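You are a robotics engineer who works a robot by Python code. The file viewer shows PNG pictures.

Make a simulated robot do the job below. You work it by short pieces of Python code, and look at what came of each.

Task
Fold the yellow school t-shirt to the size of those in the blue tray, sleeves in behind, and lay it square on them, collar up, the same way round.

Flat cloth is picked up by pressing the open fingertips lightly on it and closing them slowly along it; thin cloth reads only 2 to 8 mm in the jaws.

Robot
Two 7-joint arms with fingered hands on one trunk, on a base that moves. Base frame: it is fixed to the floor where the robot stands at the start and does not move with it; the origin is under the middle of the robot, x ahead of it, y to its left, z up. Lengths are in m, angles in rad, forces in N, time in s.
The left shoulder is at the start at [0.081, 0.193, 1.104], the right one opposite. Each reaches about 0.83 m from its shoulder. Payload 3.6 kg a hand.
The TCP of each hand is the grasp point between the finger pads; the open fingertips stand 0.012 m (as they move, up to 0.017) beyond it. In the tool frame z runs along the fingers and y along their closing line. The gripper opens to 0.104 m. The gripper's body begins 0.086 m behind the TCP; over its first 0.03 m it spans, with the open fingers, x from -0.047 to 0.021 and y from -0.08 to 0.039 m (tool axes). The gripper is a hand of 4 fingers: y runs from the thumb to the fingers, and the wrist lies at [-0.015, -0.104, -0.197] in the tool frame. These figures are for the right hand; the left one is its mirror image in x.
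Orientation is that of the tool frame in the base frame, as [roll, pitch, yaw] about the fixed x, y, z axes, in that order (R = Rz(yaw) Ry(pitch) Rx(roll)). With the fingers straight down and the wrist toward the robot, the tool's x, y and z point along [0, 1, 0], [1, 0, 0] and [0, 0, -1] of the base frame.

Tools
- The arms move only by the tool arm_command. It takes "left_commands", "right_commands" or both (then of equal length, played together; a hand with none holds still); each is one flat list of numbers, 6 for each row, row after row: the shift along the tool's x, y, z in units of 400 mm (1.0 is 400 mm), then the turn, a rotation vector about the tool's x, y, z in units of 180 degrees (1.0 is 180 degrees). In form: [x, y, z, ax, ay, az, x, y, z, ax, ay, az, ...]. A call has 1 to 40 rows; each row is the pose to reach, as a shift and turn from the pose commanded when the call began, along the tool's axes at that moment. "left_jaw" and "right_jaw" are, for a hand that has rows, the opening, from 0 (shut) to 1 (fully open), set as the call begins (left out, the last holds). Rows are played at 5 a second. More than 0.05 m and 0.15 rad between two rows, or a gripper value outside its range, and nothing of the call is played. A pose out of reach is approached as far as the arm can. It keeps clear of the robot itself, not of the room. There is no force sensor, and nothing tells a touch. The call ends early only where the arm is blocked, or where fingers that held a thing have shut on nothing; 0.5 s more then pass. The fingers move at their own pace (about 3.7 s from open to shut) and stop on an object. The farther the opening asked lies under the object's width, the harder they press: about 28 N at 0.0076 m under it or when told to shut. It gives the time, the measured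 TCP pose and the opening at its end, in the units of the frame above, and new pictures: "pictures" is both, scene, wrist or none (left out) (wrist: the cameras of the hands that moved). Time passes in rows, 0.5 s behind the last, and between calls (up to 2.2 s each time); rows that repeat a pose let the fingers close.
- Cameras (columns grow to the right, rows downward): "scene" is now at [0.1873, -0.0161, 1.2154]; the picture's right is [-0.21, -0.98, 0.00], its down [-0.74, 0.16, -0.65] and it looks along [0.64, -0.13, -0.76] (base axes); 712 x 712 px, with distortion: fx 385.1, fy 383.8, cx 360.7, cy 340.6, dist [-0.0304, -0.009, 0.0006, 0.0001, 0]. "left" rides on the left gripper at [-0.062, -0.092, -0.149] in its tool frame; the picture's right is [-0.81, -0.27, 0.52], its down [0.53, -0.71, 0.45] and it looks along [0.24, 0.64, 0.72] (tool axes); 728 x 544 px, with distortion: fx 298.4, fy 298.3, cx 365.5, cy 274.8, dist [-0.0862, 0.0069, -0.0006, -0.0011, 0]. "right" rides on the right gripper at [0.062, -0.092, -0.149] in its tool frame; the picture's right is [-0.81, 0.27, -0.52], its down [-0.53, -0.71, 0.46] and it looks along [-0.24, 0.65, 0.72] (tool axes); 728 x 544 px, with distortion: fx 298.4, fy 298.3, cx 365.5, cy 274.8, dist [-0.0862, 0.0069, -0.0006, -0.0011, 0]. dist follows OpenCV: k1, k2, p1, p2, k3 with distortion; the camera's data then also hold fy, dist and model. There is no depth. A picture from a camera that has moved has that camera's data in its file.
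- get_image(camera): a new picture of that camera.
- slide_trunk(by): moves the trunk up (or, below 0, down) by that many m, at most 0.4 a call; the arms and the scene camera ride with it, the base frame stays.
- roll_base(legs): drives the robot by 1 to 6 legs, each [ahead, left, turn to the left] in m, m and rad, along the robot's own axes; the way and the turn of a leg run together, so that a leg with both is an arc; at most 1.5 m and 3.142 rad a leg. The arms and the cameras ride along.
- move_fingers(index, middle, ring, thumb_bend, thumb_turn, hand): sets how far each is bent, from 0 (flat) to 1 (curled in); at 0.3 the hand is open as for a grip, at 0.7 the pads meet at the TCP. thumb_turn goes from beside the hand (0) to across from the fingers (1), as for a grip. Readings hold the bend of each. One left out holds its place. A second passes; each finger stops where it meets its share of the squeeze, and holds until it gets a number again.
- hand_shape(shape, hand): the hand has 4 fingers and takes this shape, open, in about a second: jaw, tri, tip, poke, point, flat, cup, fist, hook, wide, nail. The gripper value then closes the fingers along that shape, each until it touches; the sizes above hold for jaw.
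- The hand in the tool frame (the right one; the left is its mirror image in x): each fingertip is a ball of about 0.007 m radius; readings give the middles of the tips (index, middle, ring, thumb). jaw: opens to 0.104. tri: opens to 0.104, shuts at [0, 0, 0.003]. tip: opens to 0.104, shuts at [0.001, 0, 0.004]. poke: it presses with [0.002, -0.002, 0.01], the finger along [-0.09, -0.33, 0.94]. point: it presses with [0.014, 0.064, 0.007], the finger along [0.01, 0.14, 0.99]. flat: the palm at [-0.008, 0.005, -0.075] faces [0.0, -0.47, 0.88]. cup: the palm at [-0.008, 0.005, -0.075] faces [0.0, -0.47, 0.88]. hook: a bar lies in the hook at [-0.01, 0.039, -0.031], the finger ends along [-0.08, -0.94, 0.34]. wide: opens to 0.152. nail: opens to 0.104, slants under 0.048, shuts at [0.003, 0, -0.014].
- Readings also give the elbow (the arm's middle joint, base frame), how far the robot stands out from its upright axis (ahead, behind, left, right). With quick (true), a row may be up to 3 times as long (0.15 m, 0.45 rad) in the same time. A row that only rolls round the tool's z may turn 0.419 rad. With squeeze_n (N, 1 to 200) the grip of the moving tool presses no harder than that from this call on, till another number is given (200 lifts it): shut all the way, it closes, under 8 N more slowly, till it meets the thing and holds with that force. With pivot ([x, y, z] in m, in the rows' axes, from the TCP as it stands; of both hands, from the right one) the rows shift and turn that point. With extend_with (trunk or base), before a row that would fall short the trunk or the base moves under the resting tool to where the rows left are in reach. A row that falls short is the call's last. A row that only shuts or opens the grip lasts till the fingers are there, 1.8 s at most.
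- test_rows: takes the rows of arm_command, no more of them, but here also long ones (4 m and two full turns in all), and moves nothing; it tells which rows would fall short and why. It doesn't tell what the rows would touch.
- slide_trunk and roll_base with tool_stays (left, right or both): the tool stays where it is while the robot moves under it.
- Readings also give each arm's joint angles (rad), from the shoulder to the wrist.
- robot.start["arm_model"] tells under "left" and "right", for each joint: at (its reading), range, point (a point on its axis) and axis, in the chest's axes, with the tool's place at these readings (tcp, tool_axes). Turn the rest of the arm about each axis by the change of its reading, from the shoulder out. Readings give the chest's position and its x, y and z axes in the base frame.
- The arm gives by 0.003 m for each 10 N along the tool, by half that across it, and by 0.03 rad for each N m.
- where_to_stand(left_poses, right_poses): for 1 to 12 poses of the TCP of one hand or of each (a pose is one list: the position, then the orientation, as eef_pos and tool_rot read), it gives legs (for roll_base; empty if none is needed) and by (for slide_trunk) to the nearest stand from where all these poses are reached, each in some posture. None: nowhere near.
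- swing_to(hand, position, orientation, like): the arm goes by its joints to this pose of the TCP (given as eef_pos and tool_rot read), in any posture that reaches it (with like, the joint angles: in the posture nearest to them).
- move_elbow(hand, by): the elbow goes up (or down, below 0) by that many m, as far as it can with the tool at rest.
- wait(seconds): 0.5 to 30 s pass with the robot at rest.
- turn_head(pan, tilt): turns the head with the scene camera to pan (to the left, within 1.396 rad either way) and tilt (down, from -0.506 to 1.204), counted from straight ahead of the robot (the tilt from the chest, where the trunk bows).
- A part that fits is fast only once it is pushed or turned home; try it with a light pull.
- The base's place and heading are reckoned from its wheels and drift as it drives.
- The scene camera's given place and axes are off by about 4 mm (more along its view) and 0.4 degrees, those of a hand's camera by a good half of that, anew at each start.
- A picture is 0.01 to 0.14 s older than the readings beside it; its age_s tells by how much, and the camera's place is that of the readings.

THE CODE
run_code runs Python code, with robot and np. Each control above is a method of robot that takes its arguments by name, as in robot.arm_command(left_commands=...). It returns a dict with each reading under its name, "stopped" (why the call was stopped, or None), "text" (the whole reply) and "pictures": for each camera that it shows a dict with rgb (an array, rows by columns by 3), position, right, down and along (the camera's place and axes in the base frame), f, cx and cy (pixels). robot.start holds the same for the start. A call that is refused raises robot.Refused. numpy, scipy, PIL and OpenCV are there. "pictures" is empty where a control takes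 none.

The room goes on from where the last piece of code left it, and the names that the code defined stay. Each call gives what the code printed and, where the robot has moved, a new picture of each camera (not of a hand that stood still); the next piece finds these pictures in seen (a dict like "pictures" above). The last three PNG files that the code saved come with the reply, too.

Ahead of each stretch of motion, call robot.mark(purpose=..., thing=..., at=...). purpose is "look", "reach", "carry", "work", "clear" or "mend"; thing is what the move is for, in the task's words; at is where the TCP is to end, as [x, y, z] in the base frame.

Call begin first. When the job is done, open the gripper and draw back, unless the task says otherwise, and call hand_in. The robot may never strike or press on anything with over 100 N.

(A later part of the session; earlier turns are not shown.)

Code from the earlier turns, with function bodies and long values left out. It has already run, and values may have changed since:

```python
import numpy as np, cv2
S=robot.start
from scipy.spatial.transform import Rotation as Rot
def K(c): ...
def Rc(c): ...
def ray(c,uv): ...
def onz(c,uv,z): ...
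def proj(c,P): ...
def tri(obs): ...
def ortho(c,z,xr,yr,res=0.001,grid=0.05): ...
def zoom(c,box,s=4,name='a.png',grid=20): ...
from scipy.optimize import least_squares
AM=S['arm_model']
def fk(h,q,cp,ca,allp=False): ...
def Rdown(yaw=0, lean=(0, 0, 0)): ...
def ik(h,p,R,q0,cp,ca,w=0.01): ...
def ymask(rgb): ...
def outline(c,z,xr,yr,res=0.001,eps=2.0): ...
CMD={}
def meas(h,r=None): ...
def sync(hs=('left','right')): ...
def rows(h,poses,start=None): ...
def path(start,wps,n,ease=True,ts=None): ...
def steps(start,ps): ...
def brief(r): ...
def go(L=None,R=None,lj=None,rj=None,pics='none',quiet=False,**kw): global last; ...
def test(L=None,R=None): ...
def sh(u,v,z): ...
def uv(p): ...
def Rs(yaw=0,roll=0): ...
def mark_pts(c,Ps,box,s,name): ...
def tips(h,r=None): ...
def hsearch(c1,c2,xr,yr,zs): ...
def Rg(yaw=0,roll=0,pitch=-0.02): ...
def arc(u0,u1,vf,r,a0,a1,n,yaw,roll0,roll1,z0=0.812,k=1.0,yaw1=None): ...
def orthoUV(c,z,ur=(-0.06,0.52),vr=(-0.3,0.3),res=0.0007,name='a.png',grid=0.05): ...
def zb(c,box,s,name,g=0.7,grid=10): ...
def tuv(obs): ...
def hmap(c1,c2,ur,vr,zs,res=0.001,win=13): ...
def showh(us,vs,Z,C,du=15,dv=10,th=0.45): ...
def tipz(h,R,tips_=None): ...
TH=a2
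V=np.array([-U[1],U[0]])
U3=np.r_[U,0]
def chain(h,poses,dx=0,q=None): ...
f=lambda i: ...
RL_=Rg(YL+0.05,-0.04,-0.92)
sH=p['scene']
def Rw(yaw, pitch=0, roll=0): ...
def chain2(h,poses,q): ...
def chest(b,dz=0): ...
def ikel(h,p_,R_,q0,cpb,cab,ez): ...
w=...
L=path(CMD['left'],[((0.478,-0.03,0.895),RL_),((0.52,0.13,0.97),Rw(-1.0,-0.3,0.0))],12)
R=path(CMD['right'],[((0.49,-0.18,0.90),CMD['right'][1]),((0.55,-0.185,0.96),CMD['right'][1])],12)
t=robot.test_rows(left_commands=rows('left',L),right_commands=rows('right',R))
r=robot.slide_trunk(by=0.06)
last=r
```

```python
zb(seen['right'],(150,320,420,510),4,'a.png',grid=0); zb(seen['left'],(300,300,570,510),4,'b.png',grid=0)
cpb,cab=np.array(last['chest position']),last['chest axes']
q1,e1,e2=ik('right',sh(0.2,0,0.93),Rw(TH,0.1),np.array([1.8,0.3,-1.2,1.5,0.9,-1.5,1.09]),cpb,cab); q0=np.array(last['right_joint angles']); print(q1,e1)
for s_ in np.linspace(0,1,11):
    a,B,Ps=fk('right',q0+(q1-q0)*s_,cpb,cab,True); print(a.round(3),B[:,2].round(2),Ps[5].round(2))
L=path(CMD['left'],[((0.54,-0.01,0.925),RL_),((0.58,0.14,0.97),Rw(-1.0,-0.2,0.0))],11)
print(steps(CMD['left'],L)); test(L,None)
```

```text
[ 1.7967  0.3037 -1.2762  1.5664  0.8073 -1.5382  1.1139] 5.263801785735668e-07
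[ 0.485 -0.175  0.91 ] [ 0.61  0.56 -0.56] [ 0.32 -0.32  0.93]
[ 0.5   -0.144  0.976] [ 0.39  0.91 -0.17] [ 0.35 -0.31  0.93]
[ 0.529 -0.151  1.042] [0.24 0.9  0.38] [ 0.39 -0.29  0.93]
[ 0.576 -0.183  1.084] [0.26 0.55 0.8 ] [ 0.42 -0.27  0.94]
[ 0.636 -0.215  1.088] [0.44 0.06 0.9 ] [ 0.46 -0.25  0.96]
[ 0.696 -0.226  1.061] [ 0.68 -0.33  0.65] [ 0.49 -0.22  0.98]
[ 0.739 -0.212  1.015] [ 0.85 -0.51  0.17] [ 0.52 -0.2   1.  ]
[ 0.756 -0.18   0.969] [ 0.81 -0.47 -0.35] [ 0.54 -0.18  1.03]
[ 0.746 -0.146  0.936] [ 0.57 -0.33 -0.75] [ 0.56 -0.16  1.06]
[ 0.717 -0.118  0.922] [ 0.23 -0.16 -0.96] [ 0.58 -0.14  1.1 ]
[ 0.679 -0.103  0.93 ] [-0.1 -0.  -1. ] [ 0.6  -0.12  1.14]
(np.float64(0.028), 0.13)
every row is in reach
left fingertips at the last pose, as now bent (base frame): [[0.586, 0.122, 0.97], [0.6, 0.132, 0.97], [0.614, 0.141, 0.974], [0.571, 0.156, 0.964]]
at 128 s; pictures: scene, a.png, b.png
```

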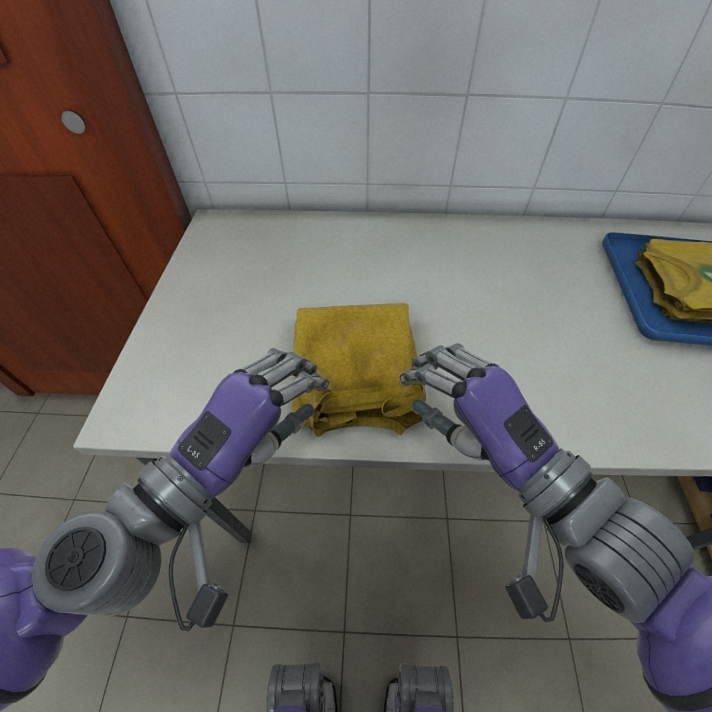

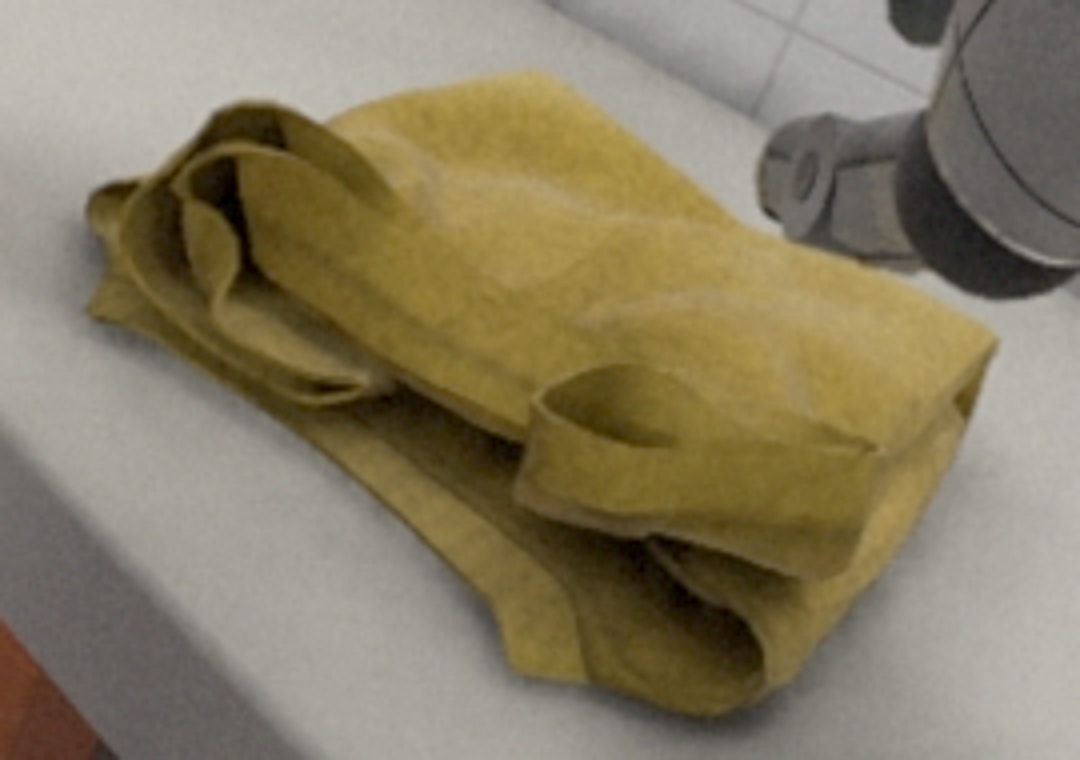

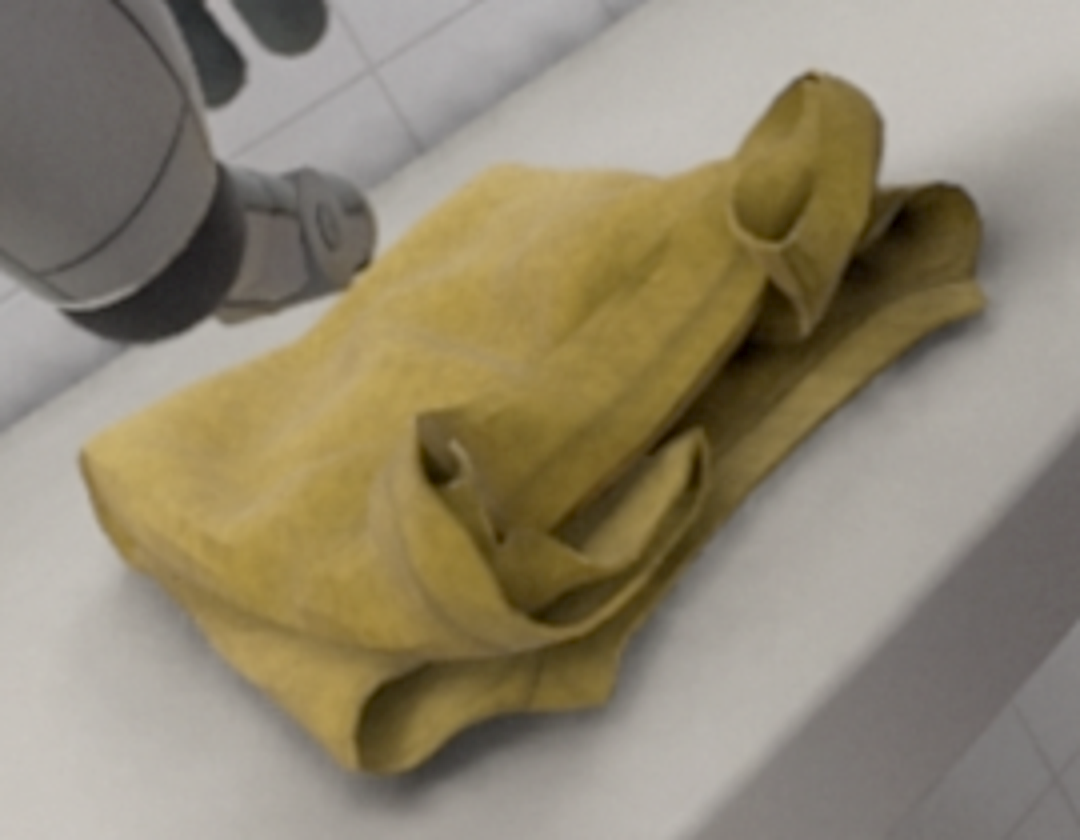

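```python
sI,lI,rI=seen['scene'],None,None
g=robot.get_image(camera='left'); lI=g['pictures']['left']; g=robot.get_image(camera='right'); rI=g['pictures']['right']
zb(sI,(290,370,430,445),9,'a.png')
print('L top',tuv([(rI,(215,345)),(lI,(405,403))]))
print('L flap tip',tuv([(rI,(243,416)),(lI,(475,408))]))
print('R outer',tuv([(rI,(369,431)),(lI,(502.5,318))]))
print('R flap low',tuv([(rI,(279,443)),(lI,(501,383))]))
print('R flap up',tuv([(rI,(284,420)),(lI,(492,361))]))
print('fold R',tuv([(rI,(399,405)),(lI,(426,341)),(sI,(409,304))]),'fold L',tuv([(rI,(284,338)),(lI,(321,413)),(sI,(297,308))]))
showh(*hmap(sI,sH,(0.0,0.24),(-0.1,0.1),np.arange(0.795,0.87,0.001),win=13),du=15,dv=15,th=0.4)
showh(*hmap(lI,rI,(0.0,0.24),(-0.1,0.1),np.arange(0.795,0.87,0.001),win=13),du=15,dv=15,th=0.3)
```

```text
L top (array([0.0215, 0.0457, 0.8512]), [0.0045, 0.0045])
L flap tip (array([ 0.0274, -0.0013,  0.8145]), [0.0034, 0.0034])
R outer (array([ 0.05  , -0.0874,  0.8469]), [0.0031, 0.0031])
R flap low (array([ 0.031 , -0.0356,  0.8125]), [0.0036, 0.0036])
R flap up (array([ 0.0247, -0.0343,  0.8329]), [0.0045, 0.0045])
fold R (array([ 0.2059, -0.0868,  0.8362]), [0.0046, 0.0037, 0.0019]) fold L (array([0.1939, 0.0855, 0.8423]), [0.0066, 0.0031, 0.0041])
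        95   80   65   50   35   20    5  -10  -25  -40  -55  -70  -85
  235   -5    .   22   23   23   22   22   23   23   25   25   25    0
  220   26   34   32   31   32   31   29   31   33   35   35   34   34
  205   35   40   38   36   36   35   31   34   37   39   39   39   41
  190   45   44   43   41   39   38   31   39   41   43   44   43   43
  175   26   50   48   44   40   31   34   38   43   40   47   46   48
  160   38   43   51   40   28   21   40   38   33   36   42   48   25
  145   35   46   39   42   33   32   40   43   42   41   42   40   21
  130   54   51   48   31   43   37   35   43   39   45   45   42   30
  115    .   69   56   40   33   39   36   32   41   44   50   46   48
  100    .    .   69    .   41   41   38   33   44   47   44   58   66
   85    .    .    .    .   56   37   40   30   38   49   53   69    .
   70   -5    0    .    .    .   23   30   32   47   51   69    .    .
   55   60    .    .    .   26   31   35   10   16   -3   31    .    .
   40   69    .   -5   -4   -4   18   22   22   25   21   -5   -5    .
   25    .    .   14   18   -5   26   28   27   32   37    8   12    .
   10   -5    .   38    7   11   22   22   24   52   14   38   37    .
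        95   80   65   50   35   20    5  -10  -25  -40  -55  -70  -85
  235   50   50   67   33   43   43   47   69   69   14   65   62   47
  220   68   47   64   38   42   43   44   35   35   14   19   40   -1
  205   24   56   48   54   14   43   44   69   28    .    6    .   62
  190    .    .   52    6   56   43   44   25   61   62   42   12   35
  175   33   24   69   63   54   22   43   30   36   44   -3   13   34
  160   32   12   12   67   54   -4   -3   30    7   44   -1    0   32
  145   31   12   42   18   18   27   10   10   43   44   32   50   28
  130   27   38   41   56    6    7    5   -3   20   -4   51   51   26
  115   24   26   38    6    6    7   33    .   35   54   28   16   62
  100   19   38   38   68   16    .   55    .   17   55   55   61    4
   85   22   68   67   56   15   66   24   23    .   43    3    3   30
   70   23   68   67   45    .   38   26   48    .   50   50   68    .
   55   64   28    8   54   58   34    .   47   60   59   25    9    .
   40    7   68   -1    1    9   67   25   -5   25   21   25   10   18
   25    7    8   44   44   10   32   32   29   28    .   36    .    .
   10   69    8   13   13   32   37   37   24   30    .   36   25    .
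at 128 s; pictures: a.png
```

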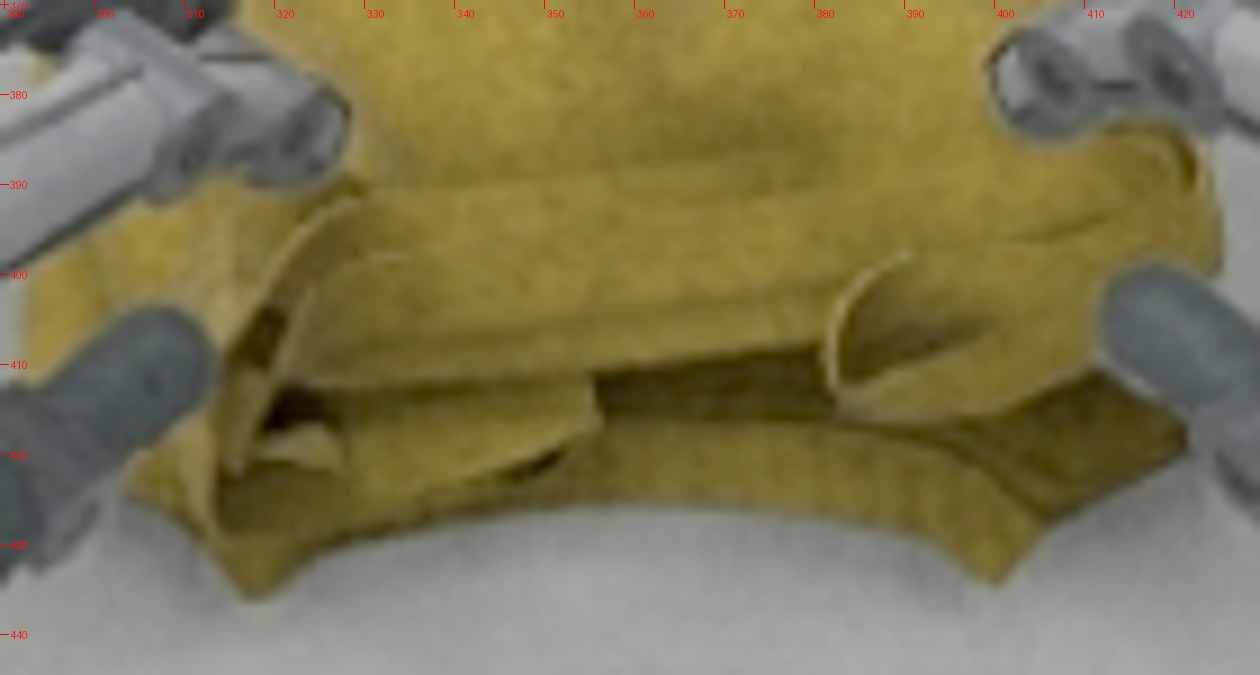

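```python
Rp=Rg(-1.35,-0.08,0.08); print(tipz('left',Rp))
pin=sh(0.155,-0.005,0.822)
for yr,pt in((0.15,0.0),(0.25,-0.05),(0.0,0.0)):
    Rr=Rg(yr,0.05,pt); off=tipz('right',Rr,[[0.006,0.059,0.003],[-0.011,0.059,0.004],[-0.028,0.06,0],[0,-0.06,0.002]])
    g0=sh(0.082-off[1,0],-0.058-off[1,1],0.831)
    L=path(CMD['left'],[(sh(0.09,0.05,0.92),Rg(-1.0,-0.15,-0.45)),(pin+[0,0,0.05],Rp),(pin+[0,0,0.012],Rp)],16)
    R=path(CMD['right'],[(g0+[0.02,-0.005,0.075],Rg(yr+0.2,0.05,-0.35)),(g0+[0,0,0.04],Rr)],16)
    t=robot.test_rows(left_commands=rows('left',L+[(pin,Rp)]*2),right_commands=rows('right',R+[(g0,Rr),(g0-0.025*U3,Rr)])); print(yr,pt,steps(CMD['left'],L),steps(CMD['right'],R),t['text'].split('left fingertips')[0])
```

```text
[[-0.0025 -0.0187 -0.004 ]
 [ 0.0136 -0.0143 -0.0044]
 [ 0.031  -0.0109 -0.0006]
 [-0.004   0.0192 -0.0031]]
0.15 0.0 (np.float64(0.019), 0.109) (np.float64(0.008), 0.085) right hand would fall short: row 8, 9, 10, 11, 12, 13, 14, 15, 16, 17, 18 (row 8: joint 4, 5 at its end (1 is at the shoulder); short by 0.001 m and 0.105 rad; another posture of the arm reaches the last pose; with extend_with the robot looks for a place from which the rows are in reach)

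0.25 -0.05 (np.float64(0.019), 0.109) (np.float64(0.008), 0.08) every row is in reach

0.0 0.0 (np.float64(0.019), 0.109) (np.float64(0.008), 0.091) right hand would fall short: row 6, 7, 8, 9, 10, 11, 12, 13, 14, 15, 16, 17, 18 (row 6: joint 4, 5, 7 at its end (1 is at the shoulder); short by 0.004 m and 0.07 rad; another posture of the arm reaches the last pose; with extend_with the robot looks for a place from which the rows are in reach)
at 128 s; pictures: scene
```

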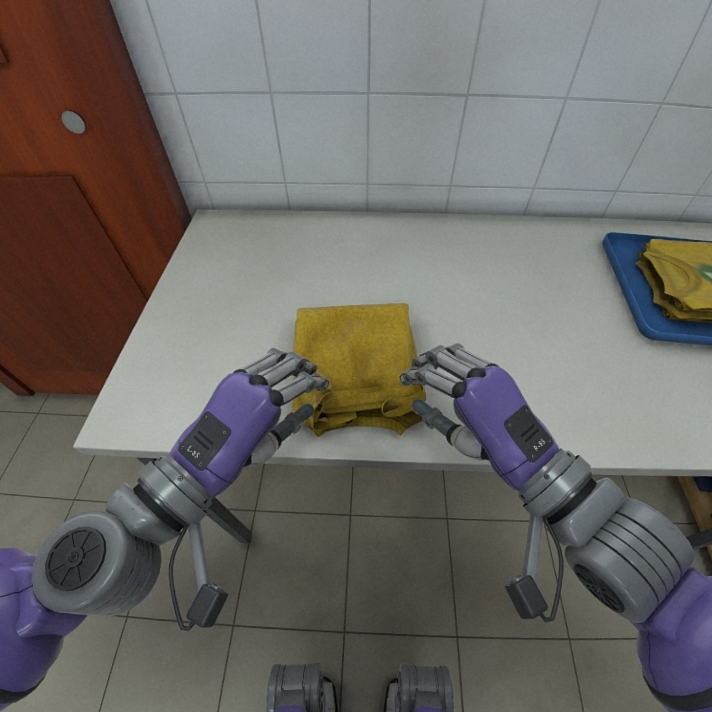

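```python
pin=sh(0.155,-0.015,0.826)
Rr=Rg(0.27,0.05,-0.05); off=tipz('right',Rr,[[0.006,0.059,0.003],[-0.011,0.059,0.004],[-0.028,0.06,0],[0,-0.06,0.002]]); print(off)
g0=sh(0.084-off[1,0],-0.06-off[1,1],0.833)
robot.mark(purpose="mend",thing="pin the packet and turn its hem flat",at=[float(x) for x in pin])
L=path(CMD['left'],[(sh(0.09,0.05,0.92),Rg(-1.0,-0.15,-0.45)),(pin+[0,0,0.05],Rp),(pin,Rp)],17)
R=path(CMD['right'],[(g0+[0.02,-0.005,0.075],Rg(0.47,0.05,-0.35)),(g0+[0,0,0.04],Rr)],17)
t=robot.test_rows(left_commands=rows('left',L+[L[-1]]*2),right_commands=rows('right',R+[(g0,Rr),(g0-0.04*U3,Rr)])); print(t['text'])
if 'every row is in reach' in t['text']:
    r=go(L,R,0.35,1.0,pics='both'); p=r['pictures']
    tt=tips('right'); mark_pts(p['right'],np.c_[tt[:,:2],np.full(4,0.83)],(200,220,480,500),4,'a.png')
```

```text
[[ 0.0553  0.0215  0.001 ]
 [ 0.0599  0.0052 -0.0008]
 [ 0.0652 -0.0111  0.0024]
 [-0.0577 -0.0157 -0.0058]]
every row is in reach
left fingertips at the last pose, as now bent (base frame): [[0.633, -0.138, 0.823], [0.65, -0.133, 0.822], [0.666, -0.13, 0.826], [0.63, -0.101, 0.824]]
right fingertips at the last pose, as now bent (base frame): [[0.482, -0.164, 0.831], [0.487, -0.18, 0.83], [0.492, -0.197, 0.833], [0.448, -0.181, 0.83]]
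t 132.2 stopped None
left [ 0.6353 -0.1198  0.8272] err [ 0.0009 -0.0002  0.0012] rerr [-0.     0.007  0.001] w 0.0344 q [2.349, 0.213, -2.545, 1.45, 0.01, 0.333, 1.77]
    tips [[-0.0059, 0.0251, 0.0035], [0.0113, 0.0246, 0.0044], [0.0277, 0.0261, 0.0006], [-0.0001, -0.026, 0.0029]]
right [ 0.5055 -0.1741  0.8737] err [0.0003 0.0002 0.0007] rerr [-0.005  0.005 -0.001] w 0.0966 q [0.908, 0.567, -0.742, 2.429, -2.791, 1.646, -2.391]
    tips [[0.006, 0.0583, 0.0027], [-0.0108, 0.0594, 0.0037], [-0.0282, 0.0598, 0.0001], [-0.0005, -0.06, 0.0012]]
chest [0.151, -0.113, 1.1707]
at 132 s; pictures: scene, right, left, a.png
```

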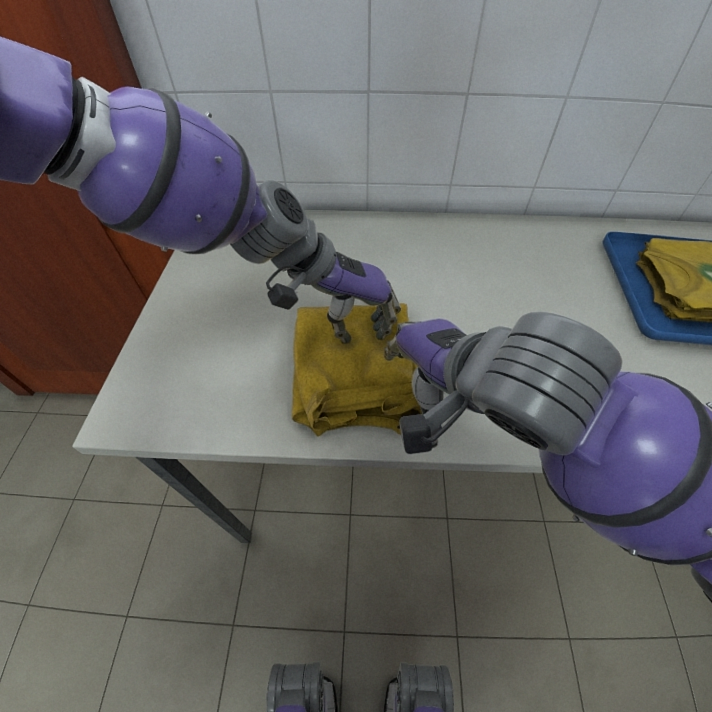

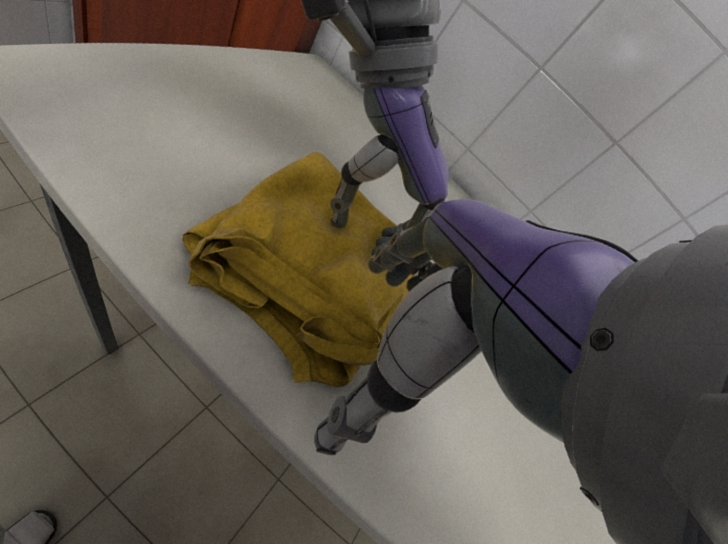

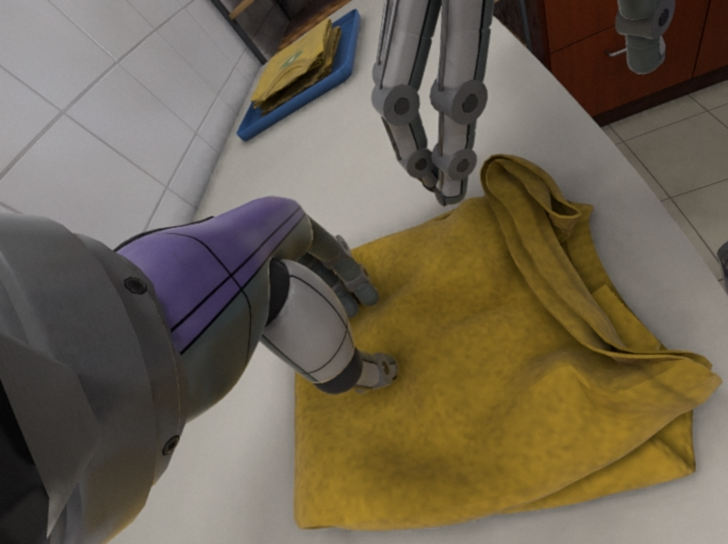

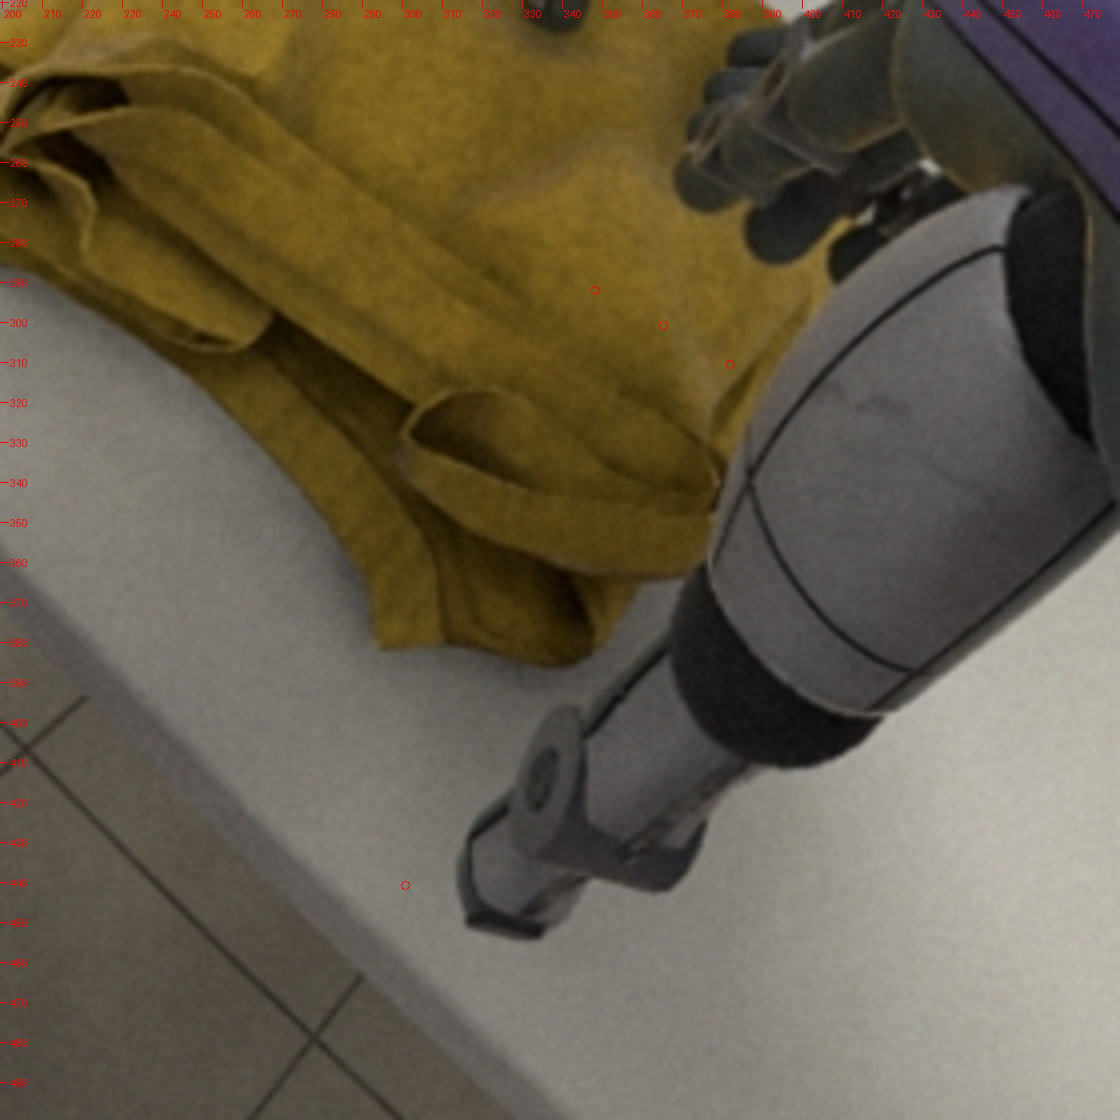

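```python
g1=g0.copy(); g1[2]=0.829
robot.mark(purpose="mend",thing="turn the hem flat",at=[float(x) for x in g1-0.03*U3])
R=path(CMD['right'],[(g1,Rr)],5); r=go(None,R,quiet=False)
R=path(CMD['right'],[(g1-0.028*U3+0.004*np.r_[V,0]+[0,0,0.002],Rr)],10,ease=False)
r=go(None,R,None,0.5,pics='both'); p=r['pictures']; lJ=robot.get_image(camera='left')['pictures']['left']
zb(lJ,(420,100,728,480),3,'a.png',grid=0)
```

```text
t 133.6 stopped None
left [ 0.6352 -0.1197  0.8274] err [ 0.0008 -0.0001  0.0014] rerr [0.    0.006 0.001] w 0.0366 q [2.351, 0.215, -2.546, 1.452, 0.012, 0.332, 1.768]
    tips [[-0.0059, 0.0251, 0.0035], [0.0113, 0.0246, 0.0044], [0.0277, 0.0261, 0.0006], [-0.0001, -0.026, 0.0029]]
right [ 0.5056 -0.1741  0.8299] err [0.0004 0.0002 0.0009] rerr [-0.004  0.003 -0.   ] w 0.0966 q [0.892, 0.654, -0.874, 2.358, -2.862, 1.468, -2.309]
    tips [[0.006, 0.0583, 0.0027], [-0.0108, 0.0594, 0.0037], [-0.0282, 0.0598, 0.0001], [-0.0005, -0.06, 0.0012]]
chest [0.1509, -0.1132, 1.1709]
t 135.9 stopped None
left [ 0.6351 -0.1197  0.8272] err [ 0.0007 -0.0001  0.0012] rerr [0.    0.006 0.001] w 0.0366 q [2.353, 0.213, -2.546, 1.454, 0.012, 0.332, 1.77]
    tips [[-0.0059, 0.0251, 0.0035], [0.0113, 0.0246, 0.0044], [0.0277, 0.0261, 0.0006], [-0.0001, -0.026, 0.0029]]
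right [ 0.4773 -0.1718  0.8313] err [ 0.0002 -0.0005  0.0003] rerr [-0.006  0.002 -0.001] w 0.0511 q [1.241, 0.812, -1.325, 2.445, -2.864, 1.431, -1.934]
    tips [[0.0058, 0.0329, 0.0046], [-0.0111, 0.0331, 0.0041], [-0.0274, 0.0329, 0.0002], [0.0001, -0.0345, 0.0035]]
chest [0.1511, -0.1131, 1.1702]
at 136 s; pictures: scene, right, a.png
```

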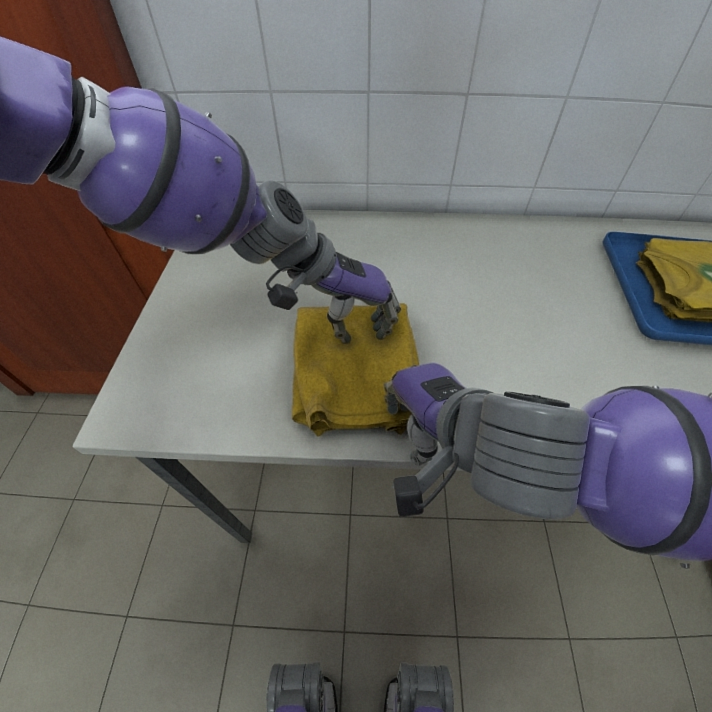

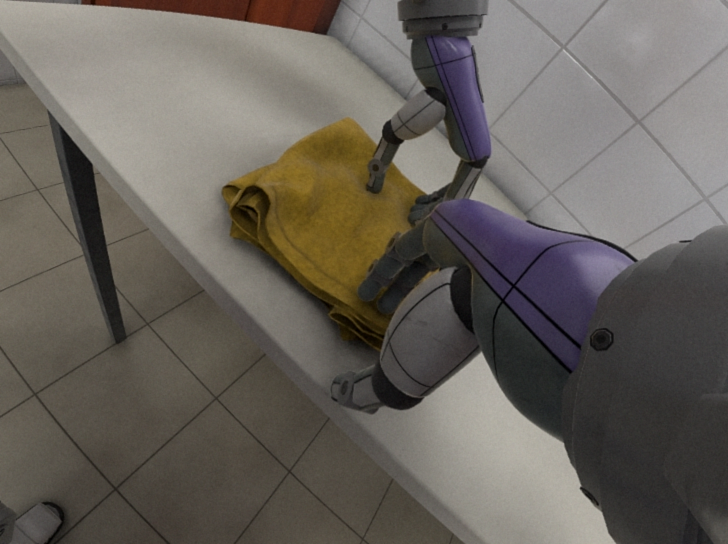

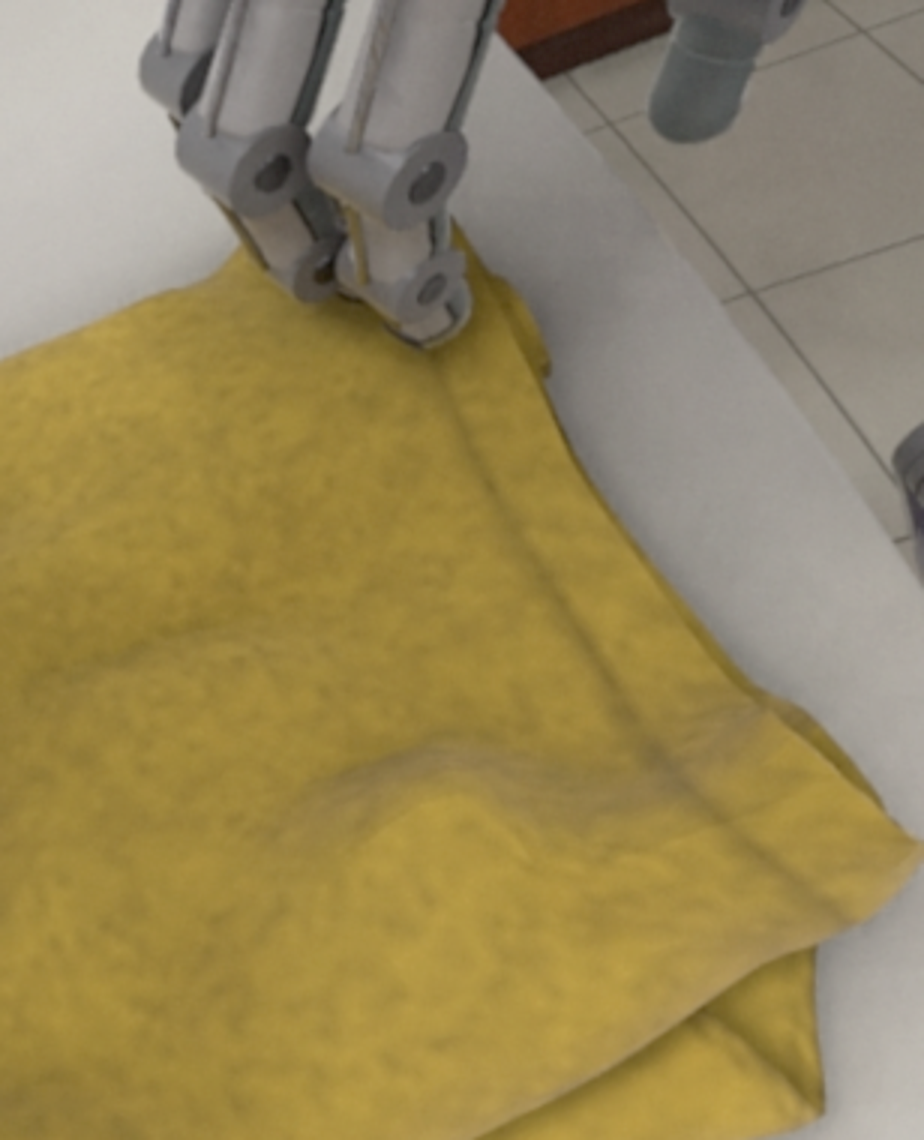

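```python
robot.mark(purpose="clear",thing="the folded t-shirt",at=[0.56,-0.19,0.95])
L=path(CMD['left'],[(pin+[0,0.003,0.045],Rp),((0.60,0.13,0.95),Rw(-1.2,-0.1,0.0))],12)
R=path(CMD['right'],[(CMD['right'][0]+[0.012,0,0.035],Rg(0.33,0.05,-0.03)),((0.55,-0.2,0.95),Rg(0.4,0.05,-0.15))],12)
t=robot.test_rows(left_commands=rows('left',L),right_commands=rows('right',R)); print(steps(CMD['left'],L),t['text'])
if 'every row is in reach' in t['text']:
    r=go(L,R,0.35,0.46,pics='both'); p=r['pictures']; sK=p['scene']
    orthoUV(p['scene'],0.82,ur=(-0.05,0.3),vr=(-0.2,0.2),res=0.0005)
    cpb,cab=np.array(last['chest position']),last['chest axes']
    q1,e1,e2=ik('right',sh(0.2,0,0.93),Rw(TH,0.1),np.array([1.8,0.3,-1.2,1.5,0.9,-1.5,1.09]),cpb,cab); q0=np.array(last['right_joint angles']); print(q1,e1)
    for s_ in np.linspace(0,1,11):
        a,B,Ps=fk('right',q0+(q1-q0)*s_,cpb,cab,True); print(a.round(3),B[:,2].round(2),Ps[5].round(2))
```

```text
(np.float64(0.038), 0.02) every row is in reach
left fingertips at the last pose, as now bent (base frame): [[0.604, 0.105, 0.949], [0.62, 0.111, 0.949], [0.636, 0.116, 0.952], [0.592, 0.154, 0.945]]
right fingertips at the last pose, as now bent (base frame): [[0.579, -0.18, 0.952], [0.586, -0.195, 0.952], [0.593, -0.211, 0.955], [0.521, -0.213, 0.942]]
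t 138.8 stopped None
left [0.6008 0.1305 0.9506] err [0.0008 0.0005 0.0006] rerr [-0.001  0.003 -0.005] w 0.0366 q [2.466, 1.171, -2.164, 1.712, -0.801, 0.838, 2.101]
    tips [[-0.0059, 0.0251, 0.0035], [0.0113, 0.0246, 0.0044], [0.0277, 0.0261, 0.0006], [-0.0001, -0.026, 0.0029]]
right [ 0.5511 -0.2     0.9506] err [0.0011 0.     0.0006] rerr [-0.008  0.006 -0.   ] w 0.047 q [1.515, 0.944, -1.089, 2.393, -2.393, 1.276, -2.199]
    tips [[0.0067, 0.0315, 0.0052], [-0.0106, 0.031, 0.0036], [-0.028, 0.0312, -0.001], [-0.0004, -0.0323, 0.003]]
chest [0.1509, -0.1132, 1.1713]
[ 1.7958  0.3036 -1.2767  1.5664  0.8067 -1.5377  1.1143] 5.281356220886068e-07
[ 0.552 -0.2    0.951] [ 0.13  0.1  -0.99] [ 0.44 -0.28  1.13]
[ 0.514 -0.109  0.977] [-0.2   0.57 -0.8 ] [ 0.46 -0.27  1.13]
[ 0.494 -0.046  1.045] [-0.41  0.86 -0.31] [ 0.48 -0.25  1.13]
[ 0.511 -0.016  1.128] [-0.33  0.9   0.28] [ 0.5  -0.24  1.13]
[ 0.567 -0.018  1.194] [0.04 0.72 0.7 ] [ 0.52 -0.23  1.13]
[ 0.646 -0.039  1.217] [0.53 0.41 0.74] [ 0.53 -0.21  1.13]
[ 0.72  -0.066  1.191] [0.9  0.12 0.41] [ 0.55 -0.19  1.13]
[ 0.767 -0.087  1.127] [ 0.99 -0.07 -0.13] [ 0.56 -0.18  1.13]
[ 0.773 -0.099  1.048] [ 0.76 -0.13 -0.63] [ 0.57 -0.16  1.13]
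[ 0.74  -0.103  0.976] [ 0.35 -0.09 -0.93] [ 0.59 -0.14  1.13]
[ 0.679 -0.103  0.93 ] [-0.1  -0.   -0.99] [ 0.6  -0.12  1.14]
at 139 s; pictures: scene, right, left, a.png
```

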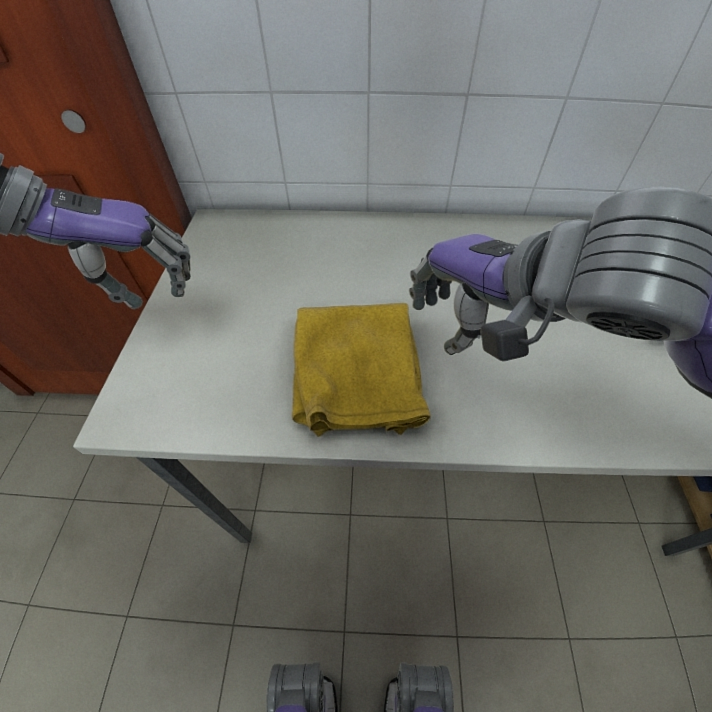

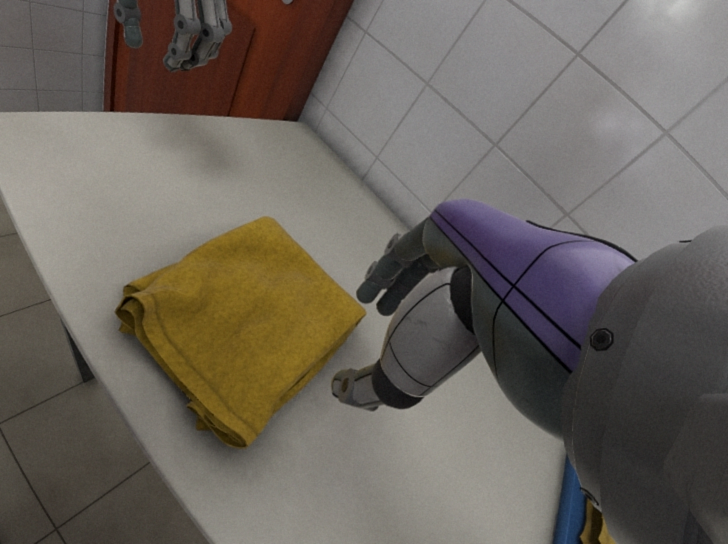

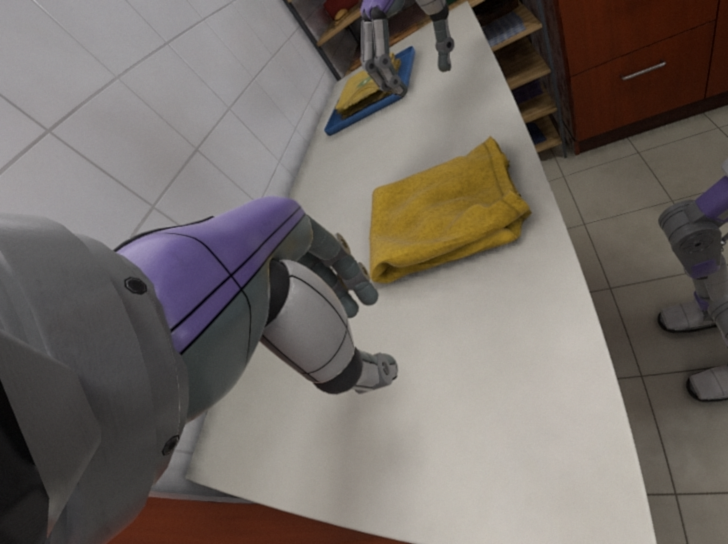

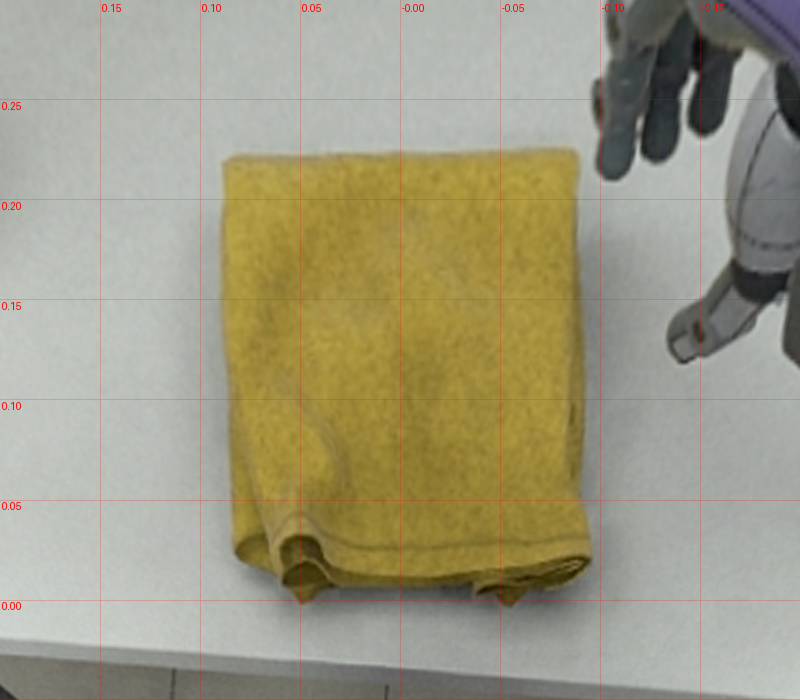

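```python
robot.mark(purpose="reach",thing="the folded t-shirt, by its fold",at=[float(x) for x in sh(0.2,0,0.93)])
try:
    r=robot.swing_to(hand='right',position=[float(x) for x in sh(0.2,0.001,0.93)],orientation=[float(x) for x in Rot.from_matrix(Rw(TH,0.1)).as_euler('xyz')],like=[float(x) for x in q1])
    last=r; sync(); print(r['text'])
except robot.Refused as e: print('refused',e)
```

```text
time: 143.7
left_eef_pos: [0.6006, 0.1302, 0.9506]
left_tool_rot: [3.044, 0.005, 0.366]
left_grip_width: 0.0366
left_shape: jaw
left_bend: [0.57, 0.56, 0.56, 0.56, 1.0]
left_fingertips: [[-0.0059, 0.0251, 0.0035], [0.0113, 0.0246, 0.0044], [0.0277, 0.0261, 0.0006], [-0.0001, -0.026, 0.0029]]
left_joint angles: [2.471, 1.169, -2.166, 1.714, -0.803, 0.84, 2.107]
left_elbow: [0.31, 0.357, 1.202]
right_eef_pos: [0.6784, -0.1023, 0.9305]
right_tool_rot: [-3.042, -0.002, 1.602]
right_grip_width: 0.047
right_shape: jaw
right_bend: [0.52, 0.52, 0.52, 0.52, 1.0]
right_fingertips: [[0.0067, 0.0315, 0.0052], [-0.0106, 0.031, 0.0036], [-0.028, 0.0312, -0.001], [-0.0004, -0.0323, 0.003]]
right_joint angles: [1.805, 0.305, -1.283, 1.569, 0.813, -1.538, 1.124]
right_elbow: [0.465, -0.374, 1.088]
trunk travel left (down, up): [-0.394, 0.142]
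robot x, y, heading: [0.0954, -0.114, -0.005]
stands out: [0.65, 0.26, 0.54, 0.33]
chest position: [0.1511, -0.113, 1.1703]
chest axes: [[0.877, -0.0045, -0.4804], [0.005, 1.0, -0.0001], [0.4804, -0.0024, 0.877]]
head pan, tilt: [0.0, 0.901]
at 144 s; pictures: scene, right
```

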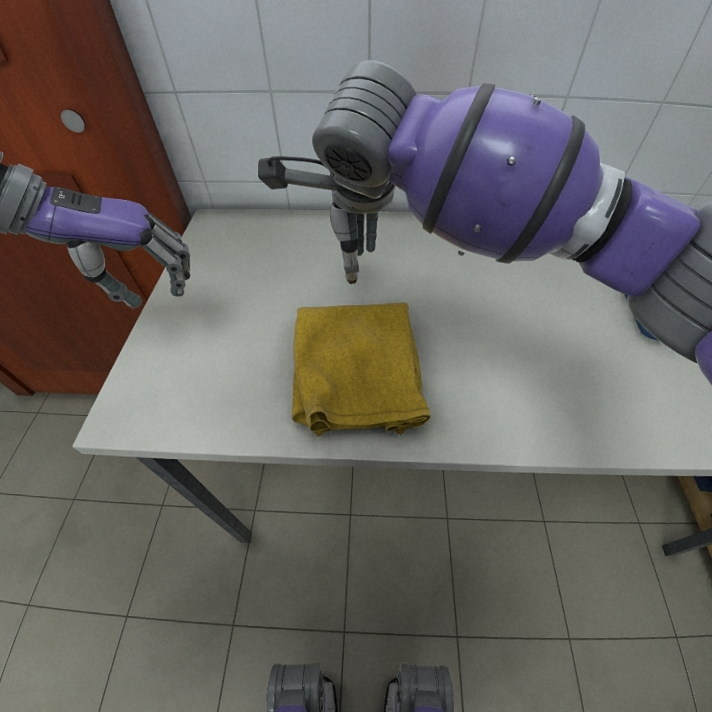

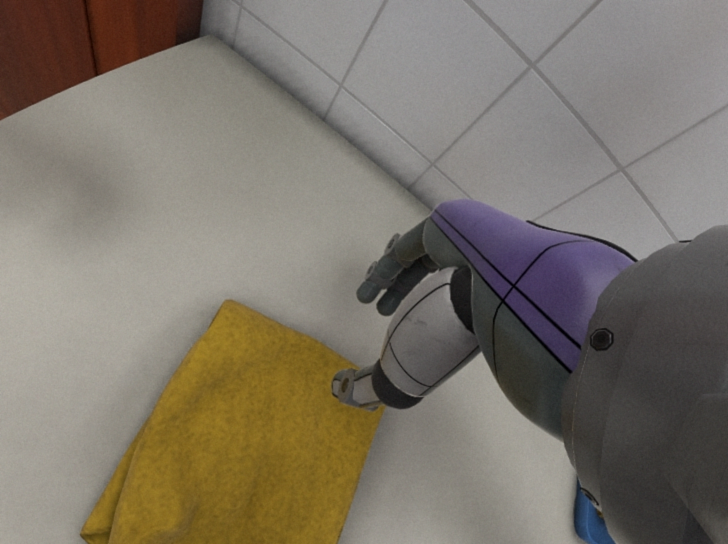

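```python
Rk=Rw(TH,0.25); print(tipz('right',Rk))
gk=sh(0.209,0.002,0.818)
robot.mark(purpose="reach",thing="the folded t-shirt, by its fold",at=[float(x) for x in gk])
R=path(CMD['right'],[(gk+[0,0,0.04],Rk),(gk,Rk)],9)
Rt=[(sh(0.185,0.002,0.825),Rk),(sh(0.15,0.002,0.93),Rw(TH,0.05)),(sh(0.13,0.002,1.05),Rw(TH,-0.05)),(sh(0.13,-0.12,1.06),Rw(1.5,-0.05))]
t=robot.test_rows(right_commands=rows('right',R+Rt)); print(t['text'])
if 'every row is in reach' in t['text']:
    r=go(None,R,pics='both'); p=r['pictures']; lJ=robot.get_image(camera='left')['pictures']['left']
    zb(lJ,(320,90,560,300),4,'a.png',grid=0)
```

```text
[[ 0.0292  0.0067 -0.0128]
 [ 0.0291 -0.0106 -0.0112]
 [ 0.0305 -0.028  -0.0068]
 [-0.032  -0.0004  0.0051]]
every row is in reach
right fingertips at the last pose, as now bent (base frame): [[0.61, -0.194, 1.057], [0.627, -0.195, 1.057], [0.644, -0.196, 1.061], [0.612, -0.257, 1.055]]
t 145.9 stopped None
left [0.6006 0.1301 0.9506] err [ 0.     -0.0001  0.    ] rerr [0. 0. 0.] w 0.0366 q [2.47, 1.169, -2.166, 1.712, -0.803, 0.838, 2.107]
    tips [[-0.0059, 0.0251, 0.0035], [0.0113, 0.0246, 0.0044], [0.0277, 0.0261, 0.0006], [-0.0001, -0.026, 0.0029]]
right [ 0.6878 -0.1006  0.8184] err [0.0001 0.0002 0.0004] rerr [ 0.    -0.004  0.004] w 0.047 q [1.67, 0.209, -1.344, 1.257, 0.824, -1.349, 0.993]
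    tips [[0.0066, 0.0297, 0.0036], [-0.0106, 0.031, 0.0036], [-0.028, 0.0312, -0.001], [-0.0004, -0.0323, 0.003]]
chest [0.1508, -0.1132, 1.1708]
at 146 s; pictures: scene, right, a.png
```

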